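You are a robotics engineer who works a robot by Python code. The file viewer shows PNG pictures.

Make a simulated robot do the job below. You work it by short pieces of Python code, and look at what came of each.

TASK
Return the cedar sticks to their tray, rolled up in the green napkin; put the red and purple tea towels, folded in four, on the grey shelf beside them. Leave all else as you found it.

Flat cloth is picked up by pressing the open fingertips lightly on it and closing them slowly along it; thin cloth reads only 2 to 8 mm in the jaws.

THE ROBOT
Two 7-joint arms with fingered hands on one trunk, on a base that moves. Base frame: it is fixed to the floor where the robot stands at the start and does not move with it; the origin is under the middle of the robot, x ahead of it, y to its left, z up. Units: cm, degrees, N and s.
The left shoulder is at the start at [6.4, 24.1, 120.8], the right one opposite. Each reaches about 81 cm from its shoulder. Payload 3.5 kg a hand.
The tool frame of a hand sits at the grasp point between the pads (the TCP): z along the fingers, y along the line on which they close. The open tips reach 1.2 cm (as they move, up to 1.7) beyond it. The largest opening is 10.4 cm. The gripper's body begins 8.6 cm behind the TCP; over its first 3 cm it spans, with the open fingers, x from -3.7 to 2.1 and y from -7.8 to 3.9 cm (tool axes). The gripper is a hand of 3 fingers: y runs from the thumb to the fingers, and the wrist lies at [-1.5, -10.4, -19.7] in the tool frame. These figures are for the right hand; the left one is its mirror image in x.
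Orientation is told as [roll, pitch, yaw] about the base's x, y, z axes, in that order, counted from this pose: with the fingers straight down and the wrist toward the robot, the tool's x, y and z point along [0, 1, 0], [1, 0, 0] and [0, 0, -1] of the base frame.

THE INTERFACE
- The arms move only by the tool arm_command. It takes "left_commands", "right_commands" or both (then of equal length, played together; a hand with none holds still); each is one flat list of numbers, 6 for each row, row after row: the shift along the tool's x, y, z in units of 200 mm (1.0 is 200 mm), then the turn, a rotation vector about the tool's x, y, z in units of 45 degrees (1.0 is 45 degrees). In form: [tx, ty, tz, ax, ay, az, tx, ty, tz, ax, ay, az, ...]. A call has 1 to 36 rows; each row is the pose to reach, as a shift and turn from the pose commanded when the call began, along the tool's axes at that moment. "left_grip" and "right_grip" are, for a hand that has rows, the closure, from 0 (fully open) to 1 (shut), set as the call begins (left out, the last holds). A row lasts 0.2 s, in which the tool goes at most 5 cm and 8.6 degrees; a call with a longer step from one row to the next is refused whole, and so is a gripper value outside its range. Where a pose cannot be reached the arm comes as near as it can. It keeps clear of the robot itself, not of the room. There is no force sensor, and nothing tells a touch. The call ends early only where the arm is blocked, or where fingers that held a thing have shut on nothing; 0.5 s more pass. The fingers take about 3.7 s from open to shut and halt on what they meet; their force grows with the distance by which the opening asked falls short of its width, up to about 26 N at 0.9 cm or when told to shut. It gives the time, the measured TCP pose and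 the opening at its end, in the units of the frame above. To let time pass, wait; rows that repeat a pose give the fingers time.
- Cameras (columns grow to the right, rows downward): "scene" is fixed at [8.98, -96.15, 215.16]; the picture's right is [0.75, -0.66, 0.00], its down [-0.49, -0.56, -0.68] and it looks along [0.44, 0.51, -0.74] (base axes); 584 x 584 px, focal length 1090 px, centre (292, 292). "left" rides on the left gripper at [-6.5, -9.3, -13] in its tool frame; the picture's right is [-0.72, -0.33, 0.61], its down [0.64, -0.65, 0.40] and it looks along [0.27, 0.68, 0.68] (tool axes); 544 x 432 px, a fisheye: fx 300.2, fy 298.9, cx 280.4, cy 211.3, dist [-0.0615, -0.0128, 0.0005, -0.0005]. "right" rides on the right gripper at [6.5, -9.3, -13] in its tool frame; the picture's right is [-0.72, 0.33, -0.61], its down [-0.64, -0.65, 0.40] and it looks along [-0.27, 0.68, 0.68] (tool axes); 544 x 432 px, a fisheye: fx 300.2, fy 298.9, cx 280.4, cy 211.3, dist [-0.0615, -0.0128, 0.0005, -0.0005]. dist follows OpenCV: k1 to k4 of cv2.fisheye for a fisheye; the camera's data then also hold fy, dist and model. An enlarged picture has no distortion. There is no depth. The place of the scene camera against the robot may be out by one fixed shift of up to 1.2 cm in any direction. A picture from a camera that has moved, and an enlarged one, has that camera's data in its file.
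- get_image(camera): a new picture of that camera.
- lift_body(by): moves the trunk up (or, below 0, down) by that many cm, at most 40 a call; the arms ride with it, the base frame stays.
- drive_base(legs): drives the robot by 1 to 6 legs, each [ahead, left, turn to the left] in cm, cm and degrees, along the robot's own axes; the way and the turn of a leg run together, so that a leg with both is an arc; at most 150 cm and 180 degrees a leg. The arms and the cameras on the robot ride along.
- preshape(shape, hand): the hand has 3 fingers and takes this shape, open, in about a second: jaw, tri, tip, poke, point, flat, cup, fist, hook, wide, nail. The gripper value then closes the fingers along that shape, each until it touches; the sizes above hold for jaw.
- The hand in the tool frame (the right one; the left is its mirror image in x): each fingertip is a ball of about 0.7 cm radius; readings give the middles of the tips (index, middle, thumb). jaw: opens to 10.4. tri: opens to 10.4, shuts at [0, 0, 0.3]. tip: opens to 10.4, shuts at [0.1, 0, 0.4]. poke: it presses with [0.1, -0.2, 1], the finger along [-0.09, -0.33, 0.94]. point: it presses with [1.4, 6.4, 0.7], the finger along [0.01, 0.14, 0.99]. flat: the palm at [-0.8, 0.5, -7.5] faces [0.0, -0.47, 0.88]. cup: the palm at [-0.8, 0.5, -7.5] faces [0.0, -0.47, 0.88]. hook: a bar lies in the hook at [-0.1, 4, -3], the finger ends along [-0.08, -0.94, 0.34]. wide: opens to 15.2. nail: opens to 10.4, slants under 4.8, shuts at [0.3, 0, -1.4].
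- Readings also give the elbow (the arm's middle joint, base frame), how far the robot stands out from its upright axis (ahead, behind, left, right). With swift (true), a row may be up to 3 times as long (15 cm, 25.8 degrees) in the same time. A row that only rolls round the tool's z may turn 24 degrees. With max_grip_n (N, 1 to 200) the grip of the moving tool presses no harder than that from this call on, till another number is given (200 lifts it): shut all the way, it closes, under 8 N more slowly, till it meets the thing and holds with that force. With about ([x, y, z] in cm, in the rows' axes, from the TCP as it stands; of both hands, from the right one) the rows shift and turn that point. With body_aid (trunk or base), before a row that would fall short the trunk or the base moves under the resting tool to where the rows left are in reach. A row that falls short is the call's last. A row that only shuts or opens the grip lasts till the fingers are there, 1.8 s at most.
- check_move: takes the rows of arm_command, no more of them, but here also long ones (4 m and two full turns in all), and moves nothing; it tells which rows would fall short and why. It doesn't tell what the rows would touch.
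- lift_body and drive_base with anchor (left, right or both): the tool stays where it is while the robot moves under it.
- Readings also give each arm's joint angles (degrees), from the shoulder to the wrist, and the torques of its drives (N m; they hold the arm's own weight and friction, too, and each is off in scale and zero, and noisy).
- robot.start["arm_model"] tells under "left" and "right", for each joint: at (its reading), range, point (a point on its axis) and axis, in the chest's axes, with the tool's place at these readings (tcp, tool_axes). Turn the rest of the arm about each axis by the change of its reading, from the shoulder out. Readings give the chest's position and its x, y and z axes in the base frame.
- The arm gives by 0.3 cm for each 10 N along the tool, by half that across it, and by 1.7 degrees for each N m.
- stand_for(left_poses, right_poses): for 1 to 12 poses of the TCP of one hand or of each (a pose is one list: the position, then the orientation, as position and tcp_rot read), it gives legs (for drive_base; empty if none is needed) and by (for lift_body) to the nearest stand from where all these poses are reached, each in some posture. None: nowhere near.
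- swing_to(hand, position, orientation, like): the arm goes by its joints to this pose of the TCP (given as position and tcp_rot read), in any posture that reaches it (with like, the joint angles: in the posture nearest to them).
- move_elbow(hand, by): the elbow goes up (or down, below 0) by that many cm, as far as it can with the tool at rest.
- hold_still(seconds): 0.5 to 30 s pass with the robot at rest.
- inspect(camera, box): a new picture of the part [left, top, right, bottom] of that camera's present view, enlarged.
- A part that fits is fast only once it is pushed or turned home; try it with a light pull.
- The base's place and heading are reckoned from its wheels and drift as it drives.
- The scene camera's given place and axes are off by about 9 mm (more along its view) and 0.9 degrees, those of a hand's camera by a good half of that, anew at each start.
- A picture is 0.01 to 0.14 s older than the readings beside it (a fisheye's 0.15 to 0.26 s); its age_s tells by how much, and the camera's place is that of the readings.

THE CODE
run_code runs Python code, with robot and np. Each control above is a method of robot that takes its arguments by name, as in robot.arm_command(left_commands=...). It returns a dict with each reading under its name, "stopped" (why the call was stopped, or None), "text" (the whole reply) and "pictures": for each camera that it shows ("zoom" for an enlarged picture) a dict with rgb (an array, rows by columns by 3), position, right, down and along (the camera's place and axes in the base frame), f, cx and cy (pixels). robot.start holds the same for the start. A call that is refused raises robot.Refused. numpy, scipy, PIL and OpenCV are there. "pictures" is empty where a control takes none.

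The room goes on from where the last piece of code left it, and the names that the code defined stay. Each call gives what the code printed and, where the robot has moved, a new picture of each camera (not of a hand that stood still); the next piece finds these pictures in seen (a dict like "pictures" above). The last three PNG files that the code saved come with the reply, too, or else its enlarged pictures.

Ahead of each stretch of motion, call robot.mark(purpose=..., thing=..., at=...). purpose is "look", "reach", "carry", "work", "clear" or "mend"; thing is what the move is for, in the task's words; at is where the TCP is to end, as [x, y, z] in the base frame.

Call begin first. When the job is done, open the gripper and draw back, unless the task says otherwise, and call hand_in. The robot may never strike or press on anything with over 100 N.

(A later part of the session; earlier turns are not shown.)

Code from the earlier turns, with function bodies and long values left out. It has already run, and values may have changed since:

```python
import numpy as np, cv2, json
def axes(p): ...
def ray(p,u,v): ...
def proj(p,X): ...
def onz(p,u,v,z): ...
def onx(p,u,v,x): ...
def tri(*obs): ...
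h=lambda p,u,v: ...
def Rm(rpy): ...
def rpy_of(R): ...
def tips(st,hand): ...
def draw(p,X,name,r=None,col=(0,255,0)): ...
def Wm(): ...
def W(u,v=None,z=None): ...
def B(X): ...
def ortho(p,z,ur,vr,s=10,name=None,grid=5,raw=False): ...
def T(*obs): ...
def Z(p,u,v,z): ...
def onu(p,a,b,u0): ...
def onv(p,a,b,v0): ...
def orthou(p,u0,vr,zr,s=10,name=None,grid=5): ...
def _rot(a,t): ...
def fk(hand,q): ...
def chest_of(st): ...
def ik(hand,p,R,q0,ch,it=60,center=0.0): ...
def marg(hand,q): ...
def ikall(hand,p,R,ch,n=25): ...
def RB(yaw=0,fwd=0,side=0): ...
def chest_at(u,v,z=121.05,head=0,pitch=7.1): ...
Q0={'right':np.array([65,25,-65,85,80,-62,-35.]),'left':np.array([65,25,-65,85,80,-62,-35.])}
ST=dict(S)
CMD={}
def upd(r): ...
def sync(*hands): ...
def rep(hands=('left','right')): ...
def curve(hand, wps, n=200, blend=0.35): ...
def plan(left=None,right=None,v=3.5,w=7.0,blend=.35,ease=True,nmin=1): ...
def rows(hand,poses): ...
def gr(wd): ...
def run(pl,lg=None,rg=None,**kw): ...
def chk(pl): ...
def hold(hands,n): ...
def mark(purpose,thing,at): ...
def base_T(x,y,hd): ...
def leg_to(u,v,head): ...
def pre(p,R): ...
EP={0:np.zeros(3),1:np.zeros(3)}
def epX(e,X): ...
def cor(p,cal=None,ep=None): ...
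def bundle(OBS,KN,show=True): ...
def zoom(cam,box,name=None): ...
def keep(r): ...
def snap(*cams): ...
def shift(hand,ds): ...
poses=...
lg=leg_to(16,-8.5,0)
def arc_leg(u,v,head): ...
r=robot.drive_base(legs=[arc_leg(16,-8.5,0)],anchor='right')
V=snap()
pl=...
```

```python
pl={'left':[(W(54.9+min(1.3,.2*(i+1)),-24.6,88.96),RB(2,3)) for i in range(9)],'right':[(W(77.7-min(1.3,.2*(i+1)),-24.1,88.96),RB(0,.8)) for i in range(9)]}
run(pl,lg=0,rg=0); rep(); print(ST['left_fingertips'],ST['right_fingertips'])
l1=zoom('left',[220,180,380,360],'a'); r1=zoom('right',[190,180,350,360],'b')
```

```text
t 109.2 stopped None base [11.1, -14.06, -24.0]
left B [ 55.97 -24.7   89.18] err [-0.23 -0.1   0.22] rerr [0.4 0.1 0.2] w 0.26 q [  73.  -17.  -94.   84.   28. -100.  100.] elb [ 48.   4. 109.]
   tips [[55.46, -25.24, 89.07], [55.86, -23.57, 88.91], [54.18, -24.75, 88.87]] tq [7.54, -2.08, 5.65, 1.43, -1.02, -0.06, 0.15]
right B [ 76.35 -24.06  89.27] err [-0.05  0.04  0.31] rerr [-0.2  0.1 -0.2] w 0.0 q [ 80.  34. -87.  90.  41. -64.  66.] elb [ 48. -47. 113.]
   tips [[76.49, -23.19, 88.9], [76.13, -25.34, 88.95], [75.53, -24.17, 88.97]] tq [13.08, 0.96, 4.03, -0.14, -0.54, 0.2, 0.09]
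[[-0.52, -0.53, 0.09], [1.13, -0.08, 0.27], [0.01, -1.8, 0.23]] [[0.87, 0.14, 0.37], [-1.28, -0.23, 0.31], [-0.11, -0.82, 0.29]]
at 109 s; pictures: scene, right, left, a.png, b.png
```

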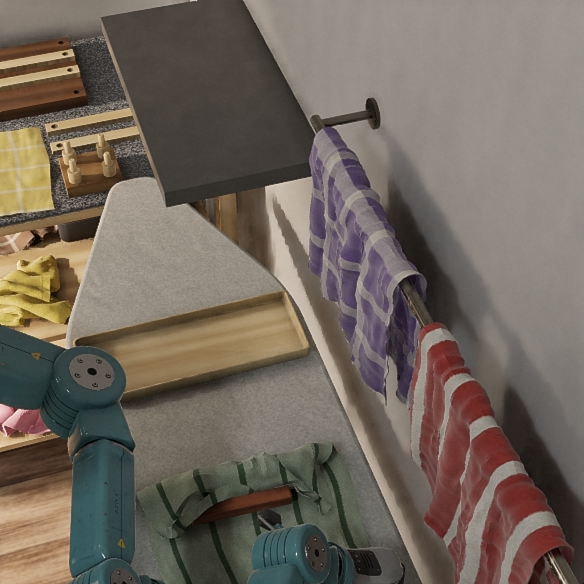

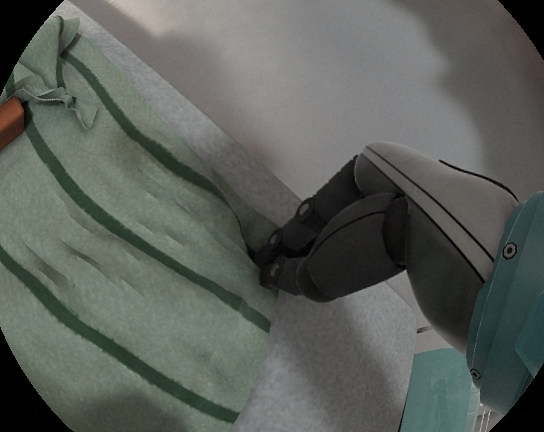

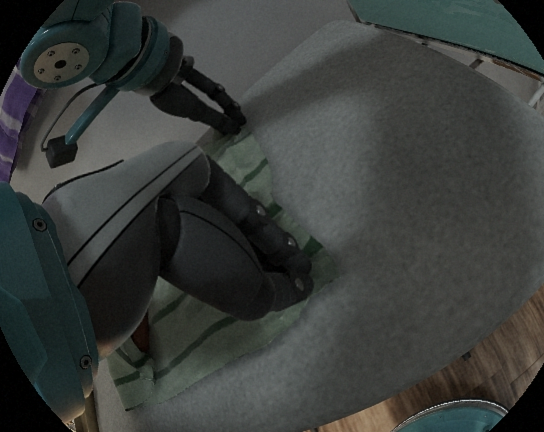

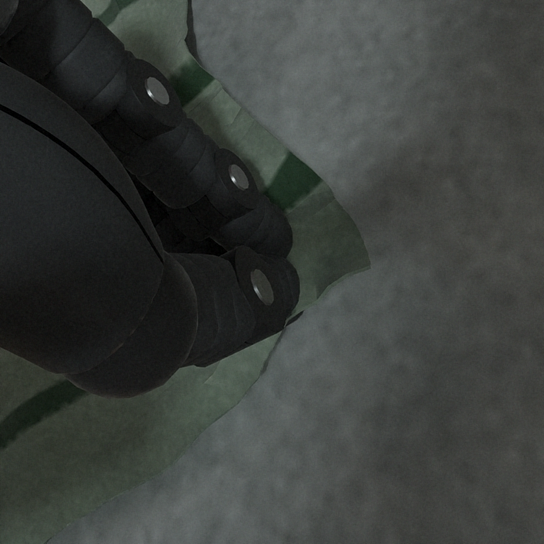

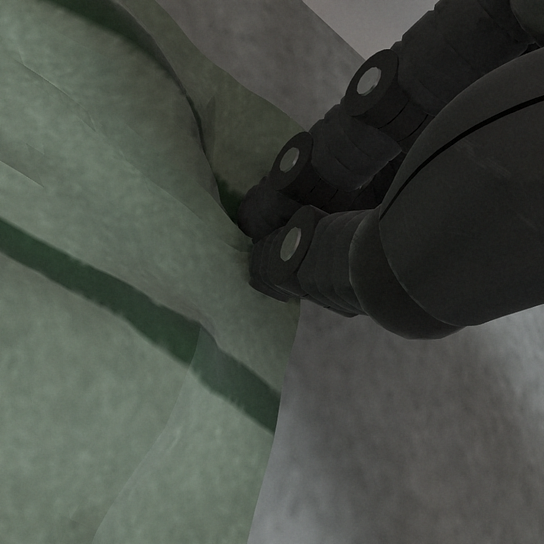

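```python
pl=plan(left=[((55.8,-24.6,90.8),RB(2,1.5))],right=[((76.4,-24.1,90.8),None)],v=1.0)
run(pl); rep(); print(ST['left_fingertips'],ST['right_fingertips'])
l1=zoom('left',[200,120,400,360],'a'); r1=zoom('right',[170,180,350,380],'b'); V=snap(); ortho(V['left'],88.25,(46,70),(-34,-14),30,'c',grid=2)
```

```text
t 110.8 stopped None base [11.1, -14.06, -24.0]
left B [ 55.81 -24.67  90.82] err [ 0.01 -0.07  0.02] rerr [-0.2 -0.2  0.1] w 0.0 q [  74.  -17.  -92.   86.   30. -102.  100.] elb [ 48.   4. 110.]
   tips [[56.01, -25.38, 90.43], [55.93, -23.61, 90.54], [55.35, -24.54, 90.53]] tq [8.5, -3.31, 6.45, 2.04, -0.94, -0.09, 0.12]
right B [ 76.45 -24.17  90.83] err [ 0.05 -0.07  0.03] rerr [-0.2  0.1 -0.2] w 0.0 q [ 81.  35. -86.  91.  42. -66.  65.] elb [ 48. -47. 114.]
   tips [[76.46, -23.59, 90.51], [76.36, -25.48, 90.42], [75.89, -24.44, 90.53]] tq [16.27, 0.35, 6.37, 0.44, -0.38, 0.3, 0.07]
[[-0.71, 0.16, 0.4], [1.06, 0.15, 0.28], [0.15, -0.46, 0.28]] [[0.58, 0.0, 0.32], [-1.31, -0.1, 0.41], [-0.26, -0.57, 0.29]]
at 111 s; pictures: scene, right, left, a.png, b.png, c.png
```

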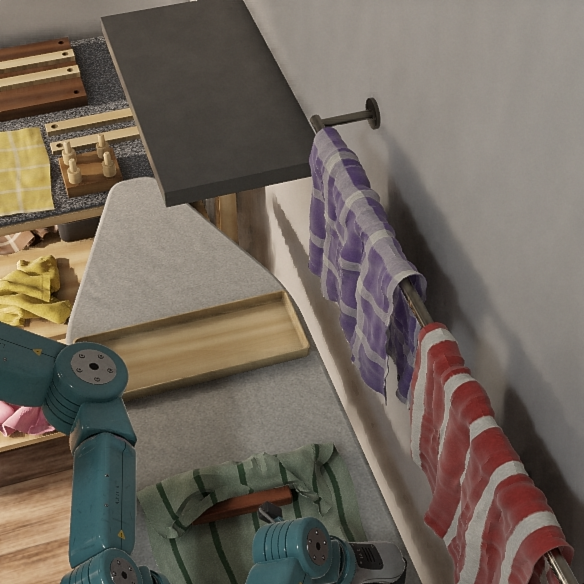

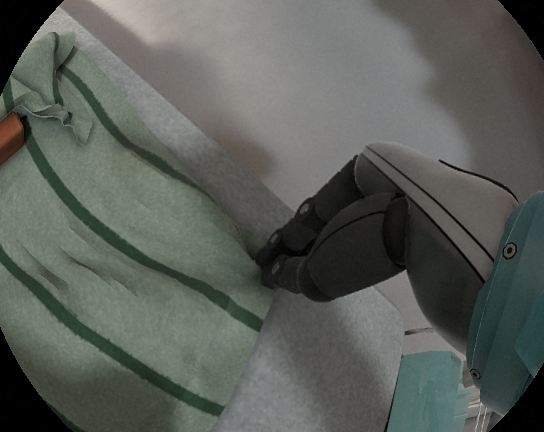

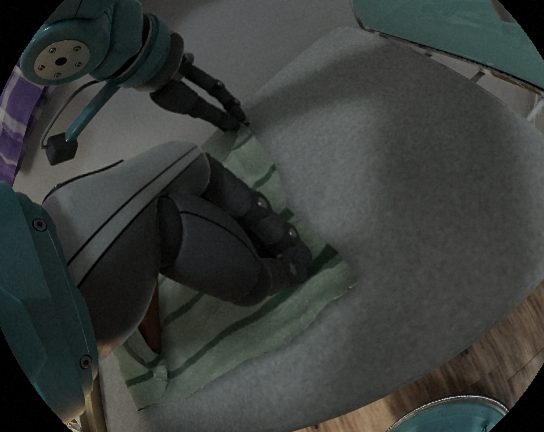

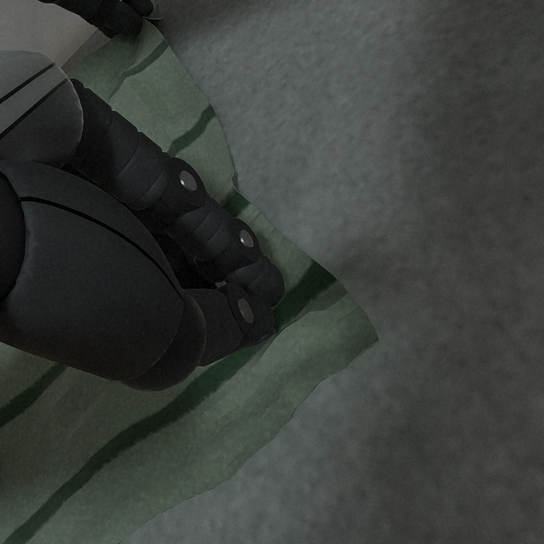

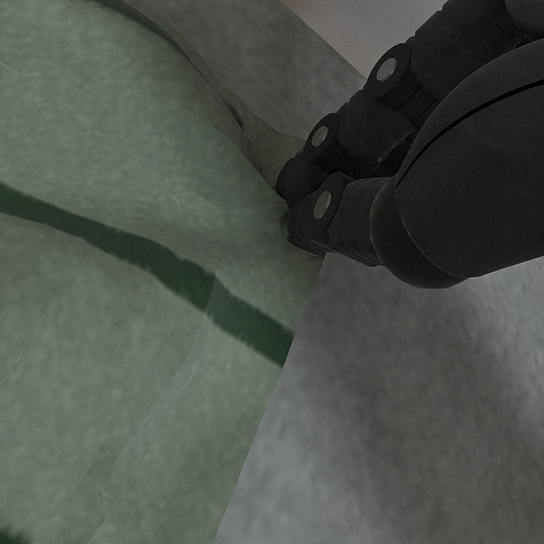

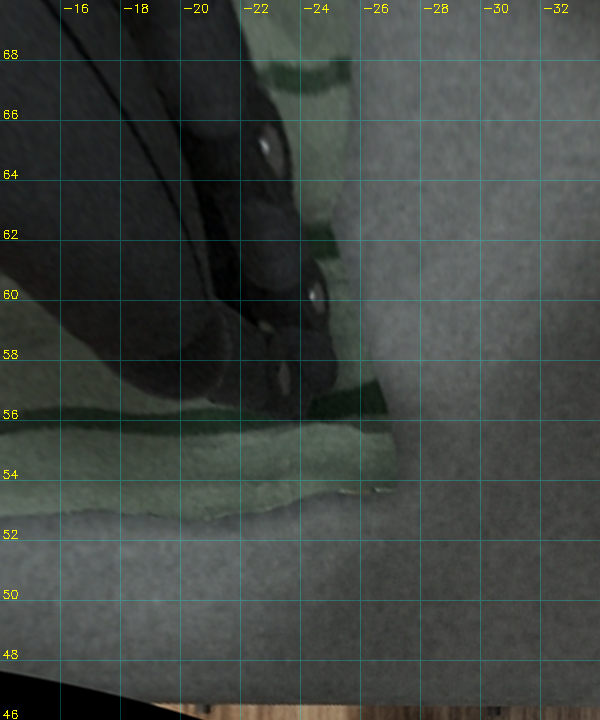

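```python
mark('mend','green napkin',(57.1,-24.8,88.9))
pl=plan(left=[((57.1,-24.8,90.6),RB(4,.3)),((57.1,-24.8,88.88),None)],v=.45,blend=.3,nmin=9); print(len(pl['left']))
run(pl,lg=4.2); rep(['left']); print(ST['left_fingertips'])
l1=zoom('left',[220,180,380,360],'a')
```

```text
9
t 112.9 stopped None base [11.1, -14.06, -24.0]
left B [ 57.15 -24.85  89.15] err [ 0.05 -0.05  0.27] rerr [-0.3 -0.2 -0.1] w 4.0 q [ 72. -18. -92.  80.  29. -99.  99.] elb [ 48.   4. 109.]
   tips [[59.89, -25.18, 88.72], [59.87, -23.53, 88.73], [54.23, -24.99, 88.78]] tq [6.14, -3.17, 4.87, 1.57, -0.48, 0.3, 0.06]
[[-0.52, 2.71, 0.46], [1.13, 2.8, 0.45], [0.07, -2.93, 0.34]]
at 113 s; pictures: scene, left, a.png
```

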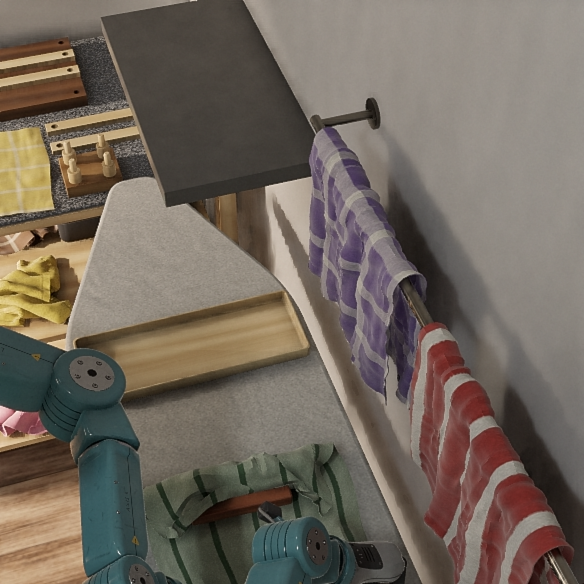

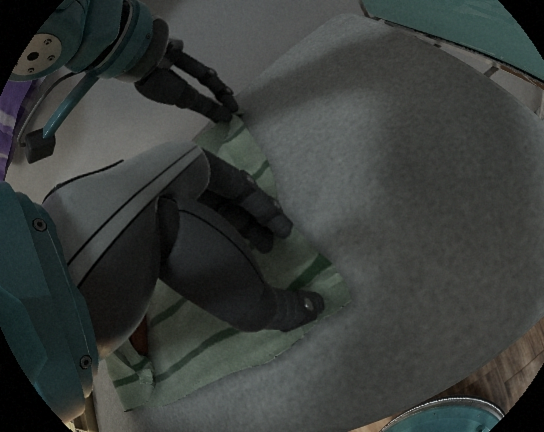

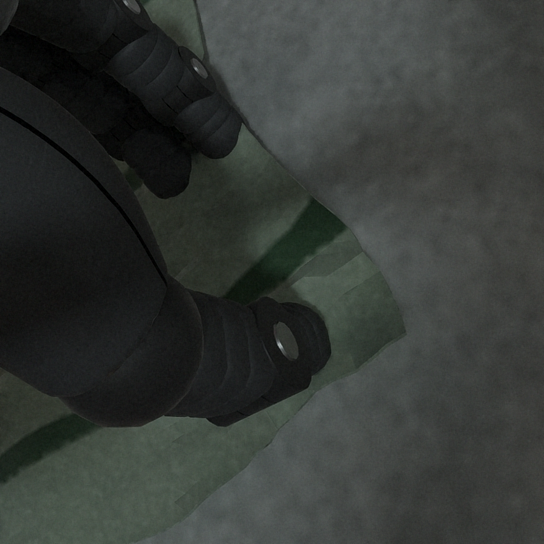

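```python
ds=[(min(.7,.1*(i+1)),0,0) for i in range(10)]
run({'left':shift('left',ds)},lg=0); rep(['left']); print(ST['left_fingertips'])
l1=zoom('left',[220,180,380,360],'a')
```

```text
t 115.4 stopped None base [11.11, -14.06, -24.0]
left B [ 57.84 -24.84  89.19] err [ 0.04 -0.04  0.31] rerr [-0.2 -0.2 -0.1] w 0.0 q [ 73. -18. -91.  79.  29. -98.  98.] elb [ 48.   4. 109.]
   tips [[58.93, -25.36, 88.91], [57.88, -23.71, 88.79], [57.27, -24.99, 88.84]] tq [6.37, -2.35, 4.79, 1.81, -0.38, 0.03, 0.09]
[[-0.59, 1.05, 0.29], [1.13, 0.12, 0.4], [-0.1, -0.58, 0.35]]
at 116 s; pictures: scene, left, a.png
```

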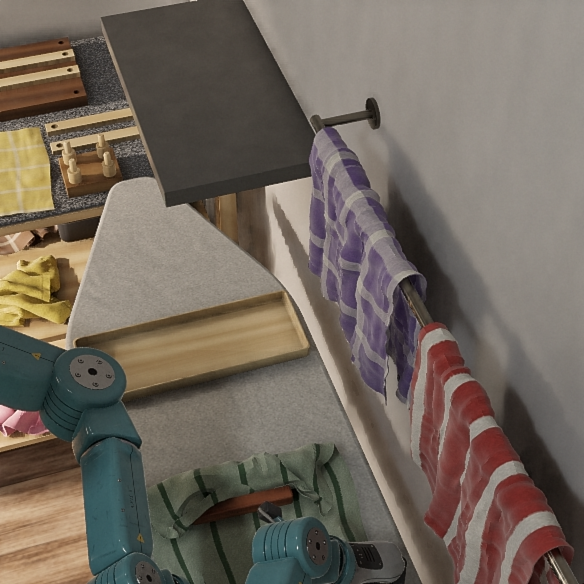

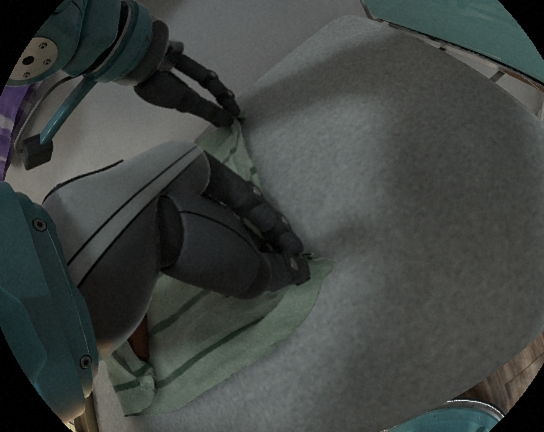

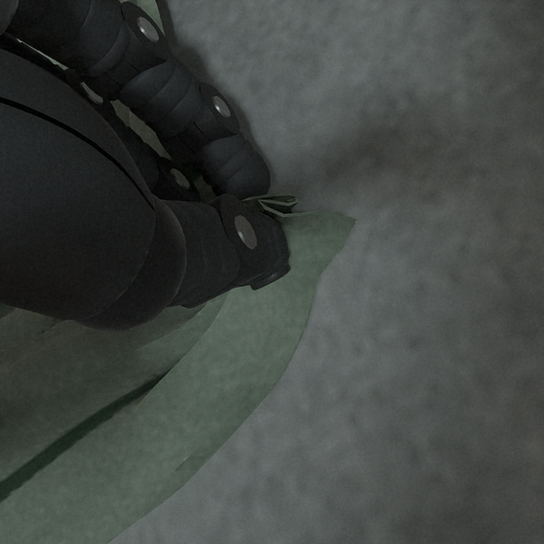

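```python
mark('work','green napkin',(75.5,8,90.5))
pl=plan(left=[((57.6,-24.0,92.5),RB(0,0)),((57.0,-18.5,100),RB(-8,0)),((56.9,-10.5,103),RB(-15,0))],right=[((76.2,-23.5,92.8),RB(0,0)),((75.6,-18,100),None),((75.5,-10,103),None)],v=2.2,blend=.5)
run(pl); rep(); print(ST['left_fingertips'],ST['right_fingertips'])
s1=zoom('scene',[100,380,360,584],'a')
```

```text
t 118.3 stopped None base [11.1, -14.06, -24.0]
left B [ 56.84 -10.5  103.  ] err [-0.06  0.   -0.  ] rerr [ 0.2 -0.1  0.2] w 0.0 q [ 94.  15. -84. 122.  54. -96.  88.] elb [ 53.  21. 120.]
   tips [[57.79, -11.22, 102.7], [57.13, -9.46, 102.5], [56.39, -10.57, 102.67]] tq [9.3, 0.24, 7.13, 0.51, -0.81, 0.04, 0.1]
right B [ 75.45 -10.05 102.96] err [-0.05 -0.05 -0.04] rerr [-0.  -0.2 -0.2] w 0.0 q [ 94.  13. -83.  83.  52. -83.  69.] elb [ 53. -36. 120.]
   tips [[75.45, -9.47, 102.64], [75.36, -11.36, 102.55], [74.88, -10.31, 102.67]] tq [16.94, 0.12, 5.86, 0.16, -0.67, 0.45, 0.17]
[[-0.45, 1.1, 0.3], [1.08, 0.0, 0.5], [-0.19, -0.42, 0.33]] [[0.58, 0.0, 0.32], [-1.31, -0.1, 0.41], [-0.26, -0.57, 0.29]]
at 119 s; pictures: scene, right, left, a.png
```

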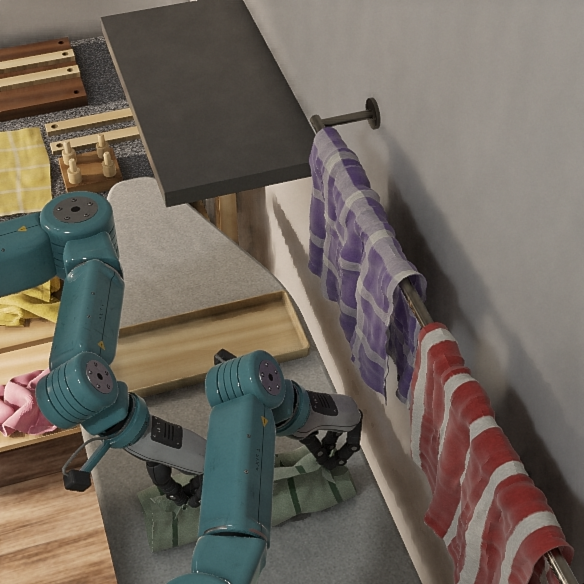

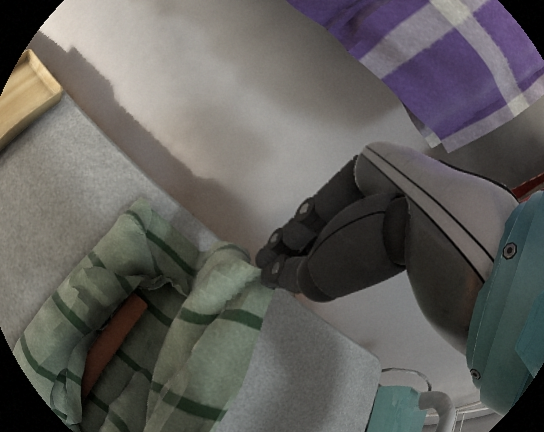

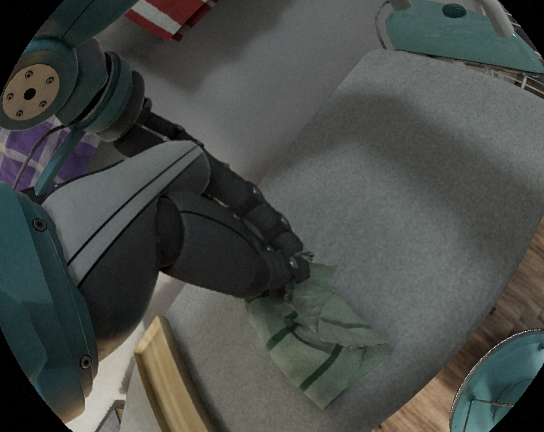

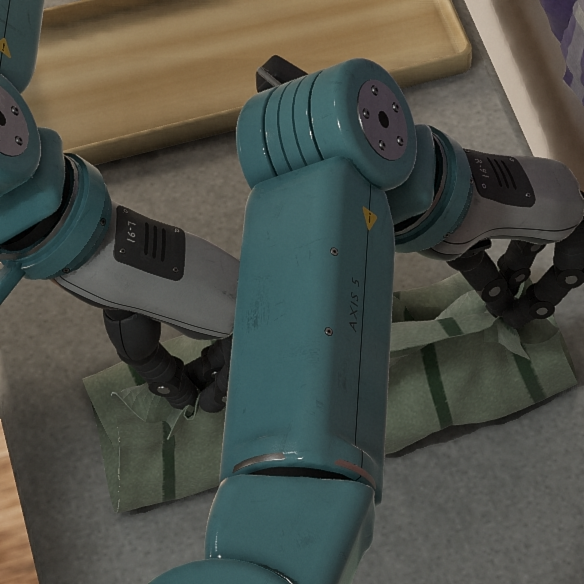

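```python
r=robot.drive_base(legs=[[0,10,0]]); upd(r); sync(); CUR=4; EP[4]=np.zeros(3); rep()
pl=plan(left=[((56.8,4.5,100),RB(-22,0)),((56.8,7.6,95),RB(-25,0))],right=[((75.5,4.8,100),RB(8,0)),((75.5,7.8,95),RB(12,0))],v=1.8,blend=.5)
run(pl); rep()
s1=zoom('scene',[100,360,360,584],'a'); r1=zoom('right',[100,200,400,432],'b'); l1=zoom('left',[200,100,440,380],'c')
```

```text
t 120.4 stopped None base [15.21, -5.06, -24.0]
left B [ 56.87  -0.74 102.96] err [0. 0. 0.] rerr [0. 0. 0.] w 0.0 q [ 94.  15. -84. 122.  54. -96.  88.] elb [ 53.  31. 120.]
   tips [[57.81, -1.46, 102.65], [57.15, 0.3, 102.46], [56.41, -0.82, 102.63]] tq [10.04, 0.11, 6.95, 0.54, -0.84, 0.02, 0.12]
right B [ 75.49  -0.27 102.95] err [0. 0. 0.] rerr [0. 0. 0.] w 0.0 q [ 94.  13. -83.  83.  52. -83.  69.] elb [ 53. -27. 120.]
   tips [[75.48, 0.31, 102.63], [75.39, -1.58, 102.54], [74.92, -0.53, 102.66]] tq [16.89, -0.18, 5.97, 0.12, -0.61, 0.39, 0.12]
t 122.4 stopped None base [15.22, -5.03, -24.0]
left B [56.83  7.67 95.01] err [0.03 0.07 0.01] rerr [-0.  -0.1 -0.2] w 0.0 q [ 85.  37. -91. 132.  42. -79.  74.] elb [ 48.  41. 115.]
   tips [[57.64, 6.8, 94.71], [57.28, 8.71, 94.61], [56.37, 7.67, 94.68]] tq [8.31, 0.85, 6.75, 1.61, -0.66, 0.28, 0.06]
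right B [75.45  7.85 94.98] err [-0.05  0.05 -0.02] rerr [-0.1 -0.1 -0.1] w 0.0 q [ 86.   2. -86.  70.  47. -70.  61.] elb [ 52. -20. 115.]
   tips [[75.33, 8.41, 94.66], [75.63, 6.54, 94.57], [75.04, 7.44, 94.68]] tq [17.26, -1.04, 5.37, 0.58, -0.5, 0.46, 0.06]
at 122 s; pictures: scene, right, left, a.png, b.png, c.png
```

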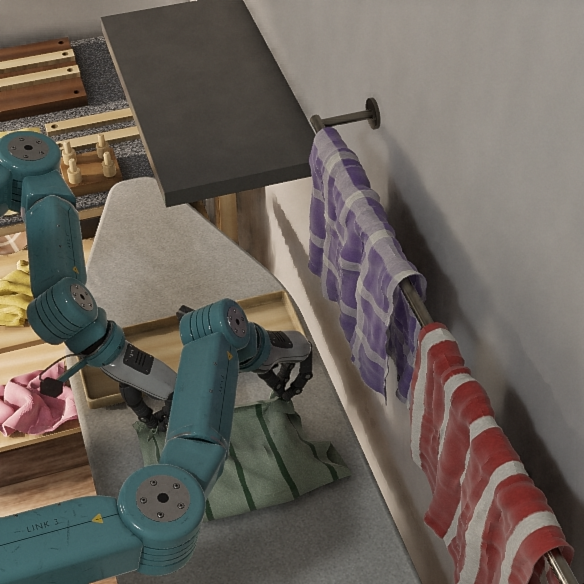

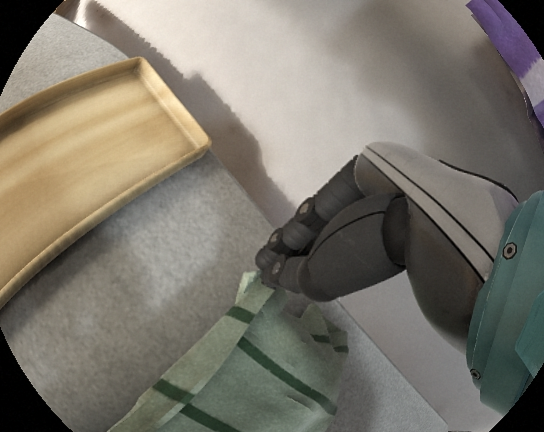

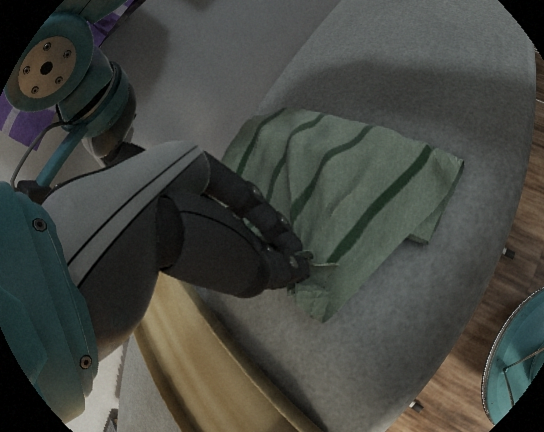

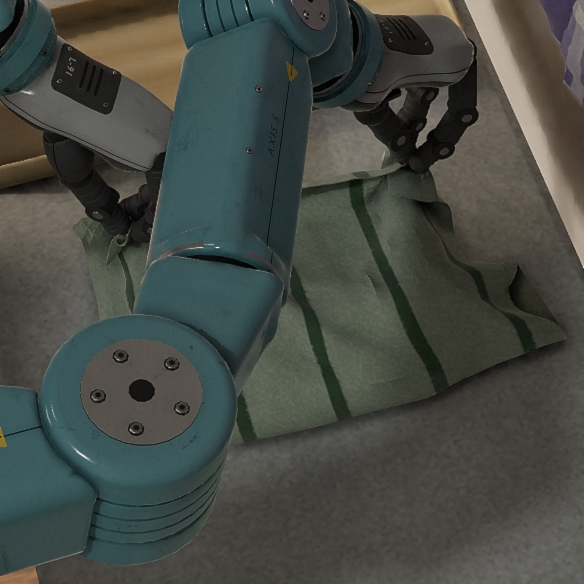

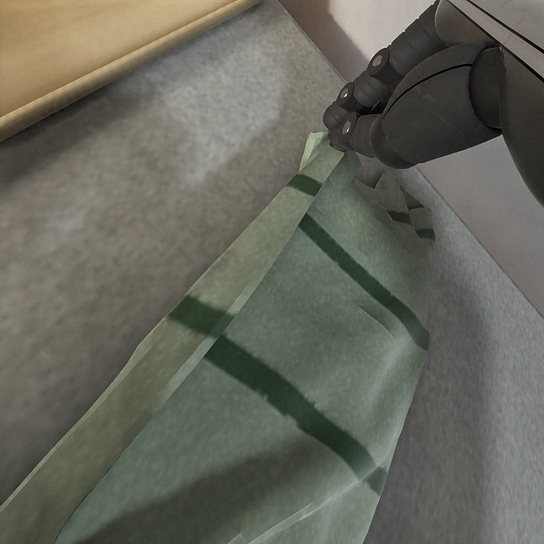

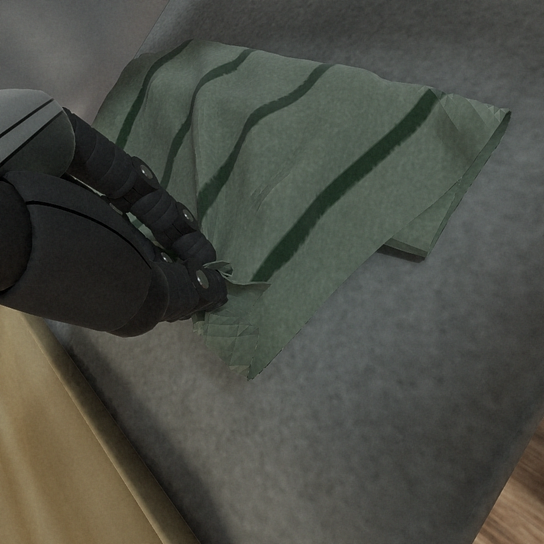

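```python
for z in (88.3,88.8): print([Z(s1,*a,z)[:2] for a in[(565,339),(530,351),(441,392),(345,418),(250,440)]])
print([Z(l1,*a,88.6)[:2] for a in[(511,111),(440,92),(330,64),(250,49),(190,40),(424,259)]])
print(T((s1,441,392),(r1,428,350)))
print('stripe3 bump',T((s1,382,286),(r1,392,333)))
```

```text
[array([81.17, -4.83]), array([78.8 , -4.97]), array([72.61, -6.05]), array([66.5 , -5.96]), array([60.61, -5.62])]
[array([81.03, -5.14]), array([78.67, -5.28]), array([72.51, -6.35]), array([66.42, -6.26]), array([60.56, -5.93])]
[array([52.12, -5.39]), array([55.27, -5.8 ]), array([61.99, -6.59]), array([68.92, -7.02]), array([76.02, -7.26]), array([52.21,  1.97])]
(array([72.41, -6.99, 89.91]), array([0.13, 0.13]))
stripe3 bump (array([70.42, -0.89, 93.38]), array([0.13, 0.13]))
at 122 s; pictures: none, as the robot has not moved
```

```python
pl=plan(left=[((56.7,8.6,92.5),None),((56.6,8.7,90.2),None)],right=[((75.6,8.7,92.5),None),((75.7,8.8,90.2),None)],v=1.5,blend=.5)
run(pl); rep()
s1=zoom('scene',[100,360,360,584],'a'); r1=zoom('right',[100,200,400,432],'b'); l1=zoom('left',[200,60,440,380],'c')
```

```text
t 123.7 stopped None base [15.22, -5.03, -24.0]
left B [56.62  8.72 90.2 ] err [ 0.02  0.02 -0.  ] rerr [ 0.1 -0.1 -0.2] w 0.0 q [ 79.  39. -95. 130.  33. -75.  74.] elb [ 47.  42. 112.]
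   tips [[57.46, 7.68, 89.94], [57.0, 9.77, 89.84], [56.29, 8.7, 89.85]] tq [7.54, 1.32, 5.92, 2.6, -0.62, 0.27, 0.07]
right B [75.65  8.9  90.18] err [-0.05  0.1  -0.02] rerr [-0.  -0.1 -0.1] w 0.0 q [ 82.  -2. -89.  64.  44. -64.  62.] elb [ 52. -19. 113.]
   tips [[75.53, 9.47, 89.86], [75.83, 7.6, 89.77], [75.24, 8.49, 89.88]] tq [17.47, -0.54, 5.05, 0.82, -0.73, 0.49, 0.11]
at 124 s; pictures: scene, right, left, a.png, b.png, c.png
```

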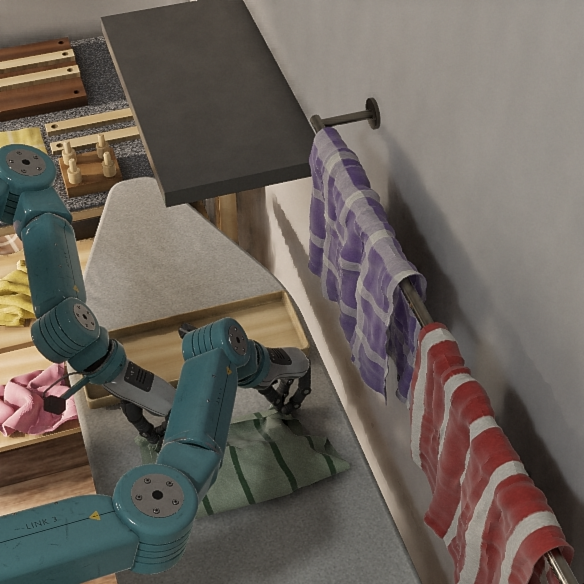

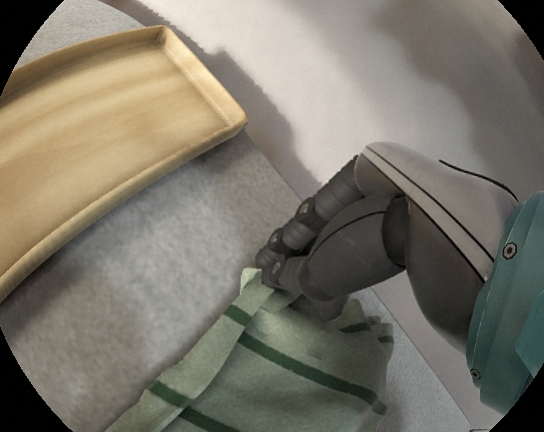

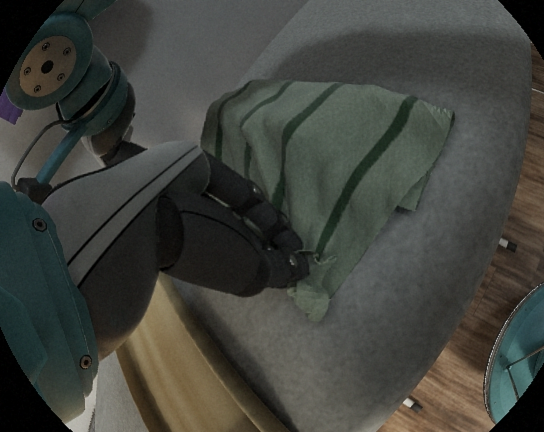

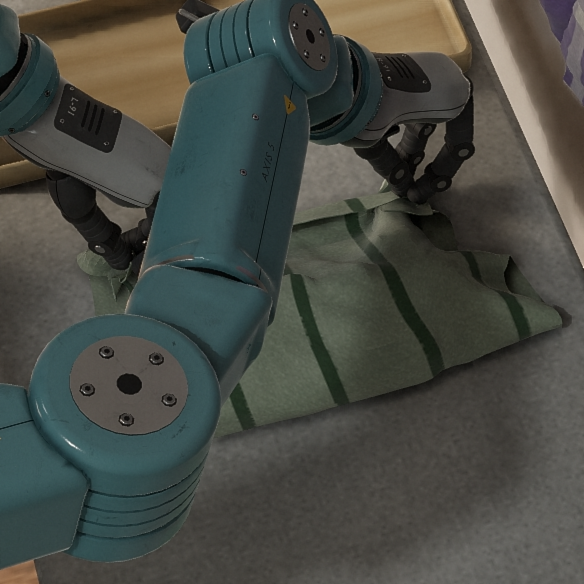

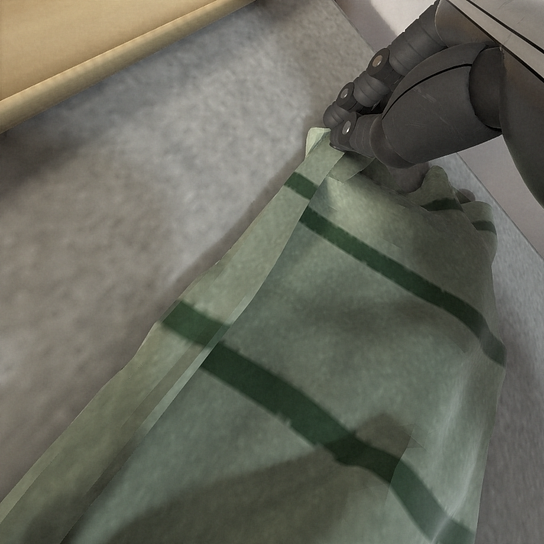

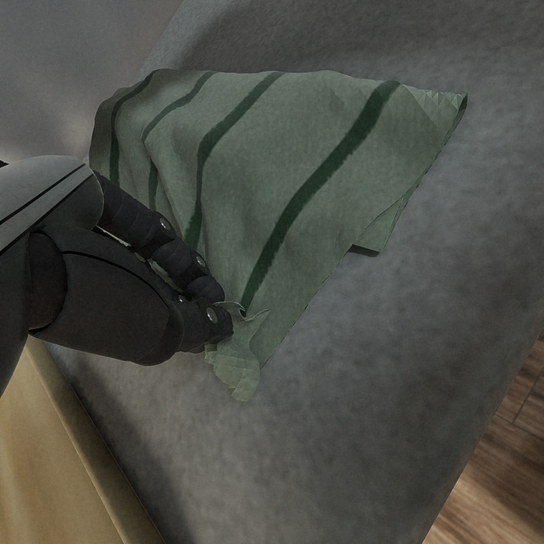

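```python
mark('clear','green napkin',(65.5,-1.5,100))
pl=plan(left=[((56,9.3,95),RB(-25,0)),((48,32,104),RB(-60,0))],right=[((75.6,9,95),RB(18,0)),((65.5,-1.5,101),RB(85,0))],v=3.0,w=8,blend=.4)
for hnd in pl: pl[hnd]=[CMD[hnd]]*4+pl[hnd]
print(len(pl['left'])); chk(pl)
poses=[('stack','right',(65.5,-2,89.5),RB(90,0)),('tray','right',(66,24.8,90),RB(90,0,0)),('tray20','right',(66,24.8,91),RB(90,0,-20)),('tray35','right',(66,24,92),RB(90,0,-35))]
for st in[(21,5,8),(21,8,8),(21,8,12),(21,10,5)]:
    ch=chest_at(st[0],st[1],121,st[2]); row=[]
    for nm,hand,p,R in poses:
        q,e,P=ik(hand,W(p),R,Q0[hand],ch,60,.3); row.append(f'{marg(hand,q):3.0f}/{q[3]:3.0f}' if e<.1 else f'  x{e:4.1f}')
    print(st,row)
```

```text
16
left hand would fall short: row 10, 11, 12 (row 10: joint 4 at its end (1 is at the shoulder); short by 1.0 cm and 1.0 degrees; another posture of the arm reaches the last pose; with body_aid the robot looks for a place from which the rows are in reach)
left fingertips at the last pose, as now bent (base frame): [[56.4, 8.5, 103.7], [58.0, 10.0, 103.6], [56.7, 9.9, 103.7]]
right fingertips at the last pose, as now bent (base frame): [[58.7, -27.7, 100.7], [60.3, -28.7, 100.6], [59.2, -28.6, 100.7]]
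(21, 5, 8) [' 36/108', ' 24/ 72', '  9/ 52', '  x 7.7']
(21, 8, 8) [' 35/109', ' 30/ 79', ' 16/ 62', '  3/ 43']
(21, 8, 12) [' 31/113', ' 36/ 85', ' 23/ 69', ' 11/ 53']
(21, 10, 5) [' 38/106', ' 29/ 79', ' 16/ 63', '  3/ 45']
at 124 s; pictures: scene
```

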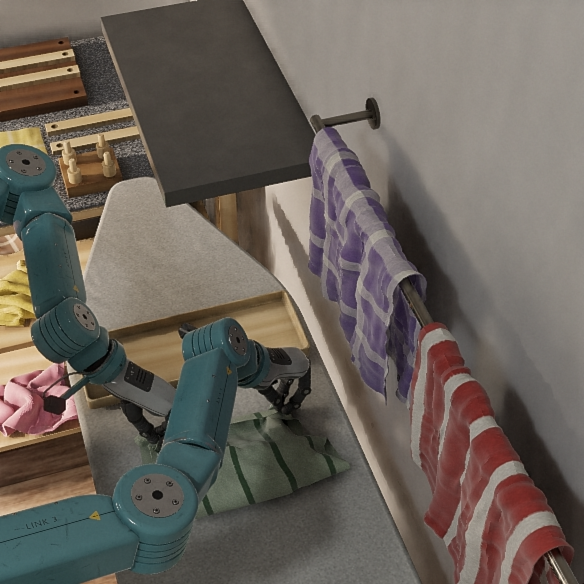

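```python
pl=plan(left=[((56.3,9.3,95),RB(-33,0)),((54.5,29,104),RB(-75,0))],right=[((75.6,9,95),RB(18,0)),((65.5,-1.5,101),RB(85,0))],v=3.0,w=8,blend=.4)
for hnd in pl: pl[hnd]=[CMD[hnd]]*4+pl[hnd]
t=robot.check_move(**{hnd+'_commands':rows(hnd,ps) for hnd,ps in pl.items()})['text']; print(t)
if 'every row' in t:
    run({hnd:ps[:7] for hnd,ps in pl.items()},lg=3.0,rg=3.0)
    mark('reach','rolled napkin with the sticks',(65.5,-2,89.6))
    run({hnd:ps[7:] for hnd,ps in pl.items()},rg=9.0)
    r=robot.drive_base(legs=[arc_leg(21,8,10)],anchor='right'); upd(r); sync(); CUR=5; EP[5]=np.zeros(3); rep()
    V=snap(); s1=zoom('scene',[100,360,380,584],'a'); r1=zoom('right',[60,160,400,432],'b'); ortho(V['right'],88.3,(46,86),(-14,34),16,'c',grid=2)
```

```text
every row is in reach
left fingertips at the last pose, as now bent (base frame): [[60.8, 3.3, 103.7], [62.7, 4.3, 103.6], [61.4, 4.6, 103.7]]
right fingertips at the last pose, as now bent (base frame): [[58.7, -27.7, 100.7], [60.3, -28.7, 100.6], [59.2, -28.6, 100.7]]
t 131.6 stopped None base [22.49, -1.18, -14.2]
left B [ 53.97  41.56 104.04] err [0. 0. 0.] rerr [0. 0. 0.] w 2.91 q [ 96.  81. -83. 121. 116. -65. -39.] elb [ 25.  63. 121.]
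   tips [[54.36, 39.32, 103.63], [55.86, 40.06, 103.62], [53.02, 43.66, 103.74]] tq [5.44, -0.01, 6.84, 0.4, -0.06, 0.34, 0.18]
right B [ 65.33  -1.57 101.05] err [0. 0. 0.] rerr [0. 0. 0.] w 9.3 q [ 83.  61. -74. 119.  99. -62. -21.] elb [ 52. -36. 118.]
   tips [[65.12, 3.67, 100.62], [66.84, 3.52, 100.64], [64.83, -6.88, 100.69]] tq [11.31, 1.25, 5.9, 0.05, 0.29, 0.59, 0.06]
at 132 s; pictures: scene, right, left, a.png, b.png, c.png
```

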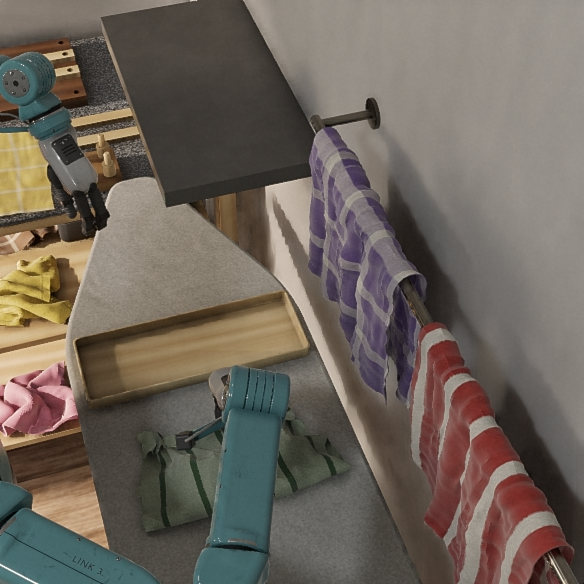

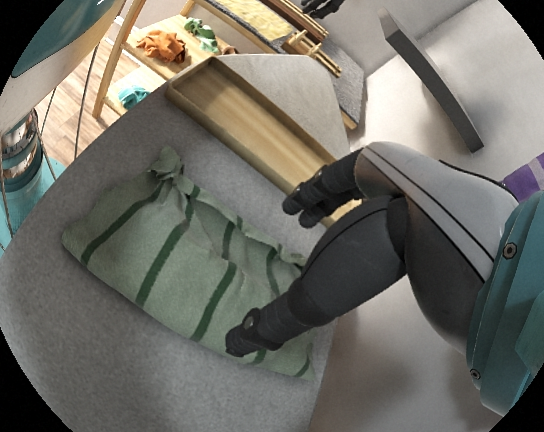

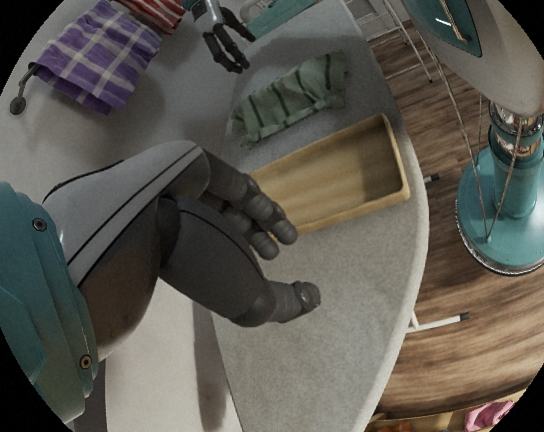

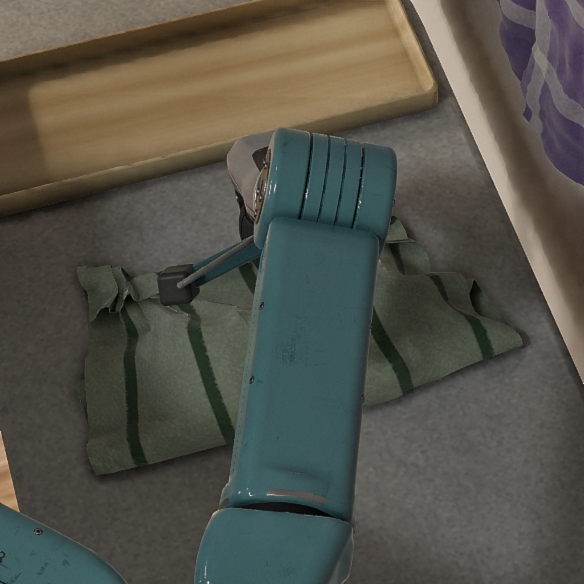

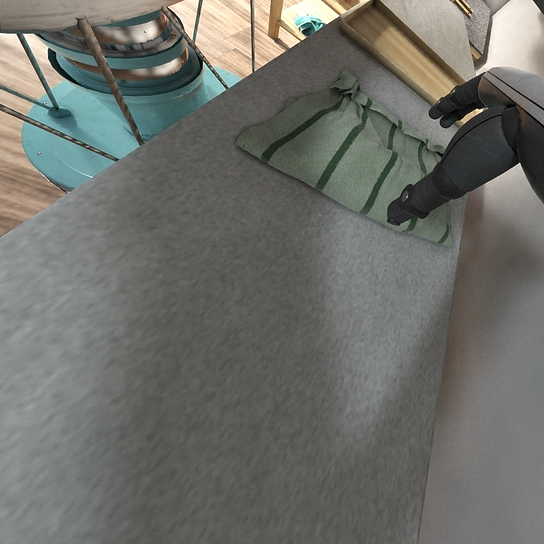

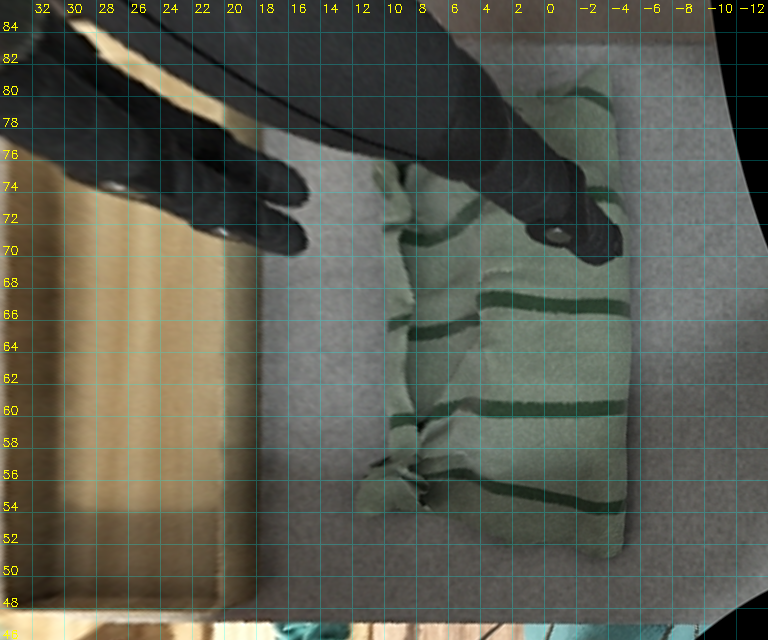

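```python
r1=zoom('right',[130,130,330,380],'a'); l1=zoom('left',[220,30,360,160],'b'); 
ortho(V['left'],88.3,(46,86),(-14,34),16,'c',grid=2);
```

```text
at 132 s; pictures: a.png, b.png, c.png
```

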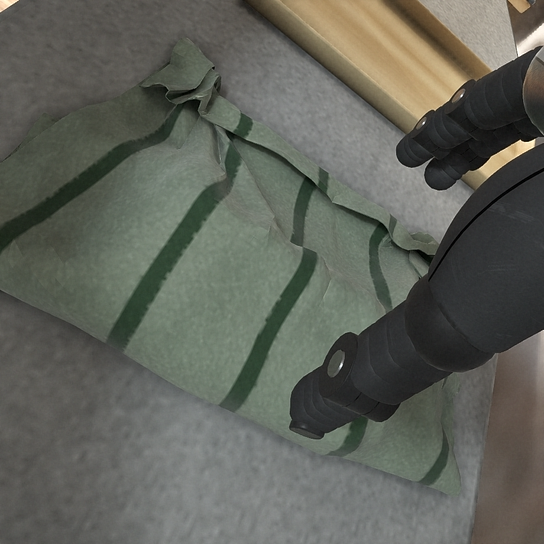

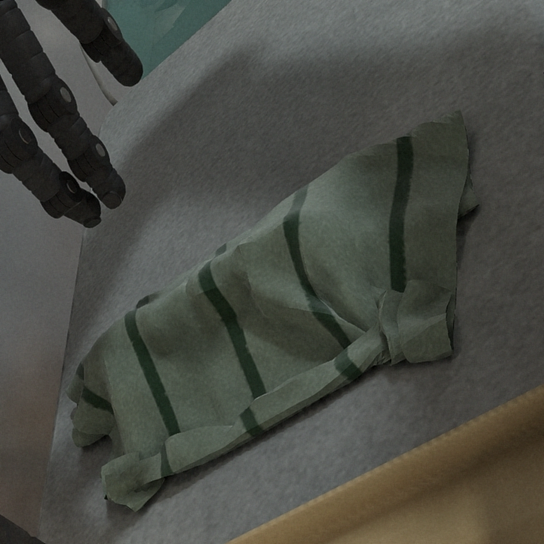

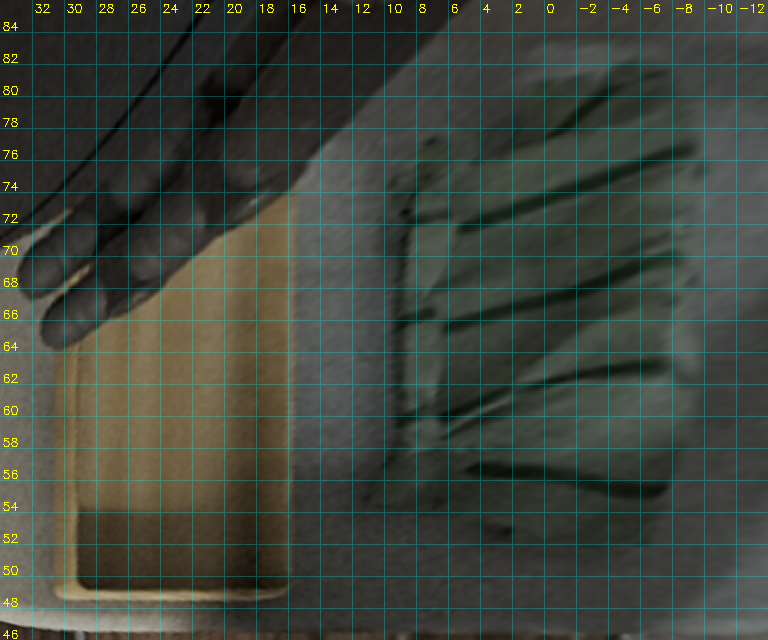

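```python
def match_curve(pa,pts,pb,curve):
    c=np.array(curve,float); t=np.linspace(0,len(c)-1,200); cc=np.stack([np.interp(t,np.arange(len(c)),c[:,i]) for i in(0,1)],1)
    qa,qb=cor(pa),cor(pb)
    for a in pts:
        best=min((tri((qa,*a),(qb,*b)) for b in cc),key=lambda r:r[1].sum()); print(a,B(best[0]),best[1])
print('stripe2'); match_curve(r1,[(160,270),(185,235),(205,203),(228,178),(235,150)],l1,[(302,190),(291,225),(299,265),(317,308),(345,340)])
print('stripe3 top',T((r1,311,252),(l1,203,270)),'stripe3 foot',T((r1,309,181),(l1,259,395)),'lip',T((r1,323,170),(l1,247,412)))
print('stripe4 top', T((r1,380,230),(l1,176,432)))
for uu in (65.8,66.2): print([onu(r1,*a,uu) for a in[(229,408),(258,355),(285,300),(311,253),(298,240),(308,182)]])
print([onu(l1,*a,66) for a in[(204,272),(225,310),(243,350),(258,393),(248,415),(257,435)]])
print('tray',Z(V['right'],167,84,90.1),Z(V['right'],212,57,90.1),Z(V['left'],386,115,90.1),Z(V['left'],410,197,90.1))
```

```text
stripe2
(160, 270) [60.16 -2.45 91.51] [0. 0.]
(185, 235) [60.17 -0.73 91.96] [0. 0.]
(205, 203) [60.07  0.85 92.46] [0. 0.]
(228, 178) [60.4   3.1  91.69] [0. 0.]
(235, 150) [59.81  3.96 92.8 ] [0. 0.]
stripe3 top (array([65.48,  1.3 , 93.23]), array([0.01, 0.01])) stripe3 foot (array([64.88,  7.73, 89.12]), array([0.05, 0.05])) lip (array([65.36,  8.89, 89.4 ]), array([0.02, 0.02]))
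stripe4 top (array([70.37,  7.4 , 89.64]), array([0.13, 0.13]))
[array([65.8 , -5.88, 91.06]), array([65.8 , -3.59, 91.6 ]), array([65.8 , -0.84, 91.83]), array([65.8 ,  1.71, 92.45]), array([65.8 ,  3.58, 89.59]), array([65.8 ,  9.98, 85.92])]
[array([66.2 , -5.63, 89.89]), array([66.2 , -3.22, 90.46]), array([66.2 , -0.34, 90.7 ]), array([66.2 ,  2.34, 91.35]), array([66.2 ,  4.3 , 88.35]), array([66.2 , 11.02, 84.5 ])]
[array([66.  ,  0.25, 92.54]), array([66.  ,  1.47, 90.64]), array([66.  ,  3.17, 88.98]), array([66.  ,  5.39, 87.58]), array([66.  ,  7.94, 88.51]), array([66.  ,  8.78, 87.71])]
tray [48.32 18.11 90.1 ] [48.82 30.11 90.1 ] [48.29 18.74 90.1 ] [48.38 31.56 90.1 ]
at 132 s; pictures: none, as the robot has not moved
```

```python
pl=plan(right=[((65.8,-0.9,96),RB(90,0)),((65.8,-0.9,89.5),None)],v=1.7,blend=.4)
run(pl,rg=10.3); rep(['right'])
r1=zoom('right',[100,130,380,420],'a'); l1=zoom('left',[220,30,360,160],'b')
```

```text
t 133.6 stopped None base [22.5, -1.17, -14.2]
right B [65.79 -0.89 89.47] err [-0.01  0.01 -0.03] rerr [-0.1  0.  -0. ] w 9.81 q [ 70.  57. -78. 111.  92. -52. -34.] elb [ 53. -35. 113.]
   tips [[65.19, 4.81, 89.17], [66.89, 4.94, 89.08], [65.82, -6.78, 89.23]] tq [11.67, 2.51, 5.77, 0.98, 0.28, 0.61, 0.06]
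at 134 s; pictures: scene, right, a.png, b.png
```

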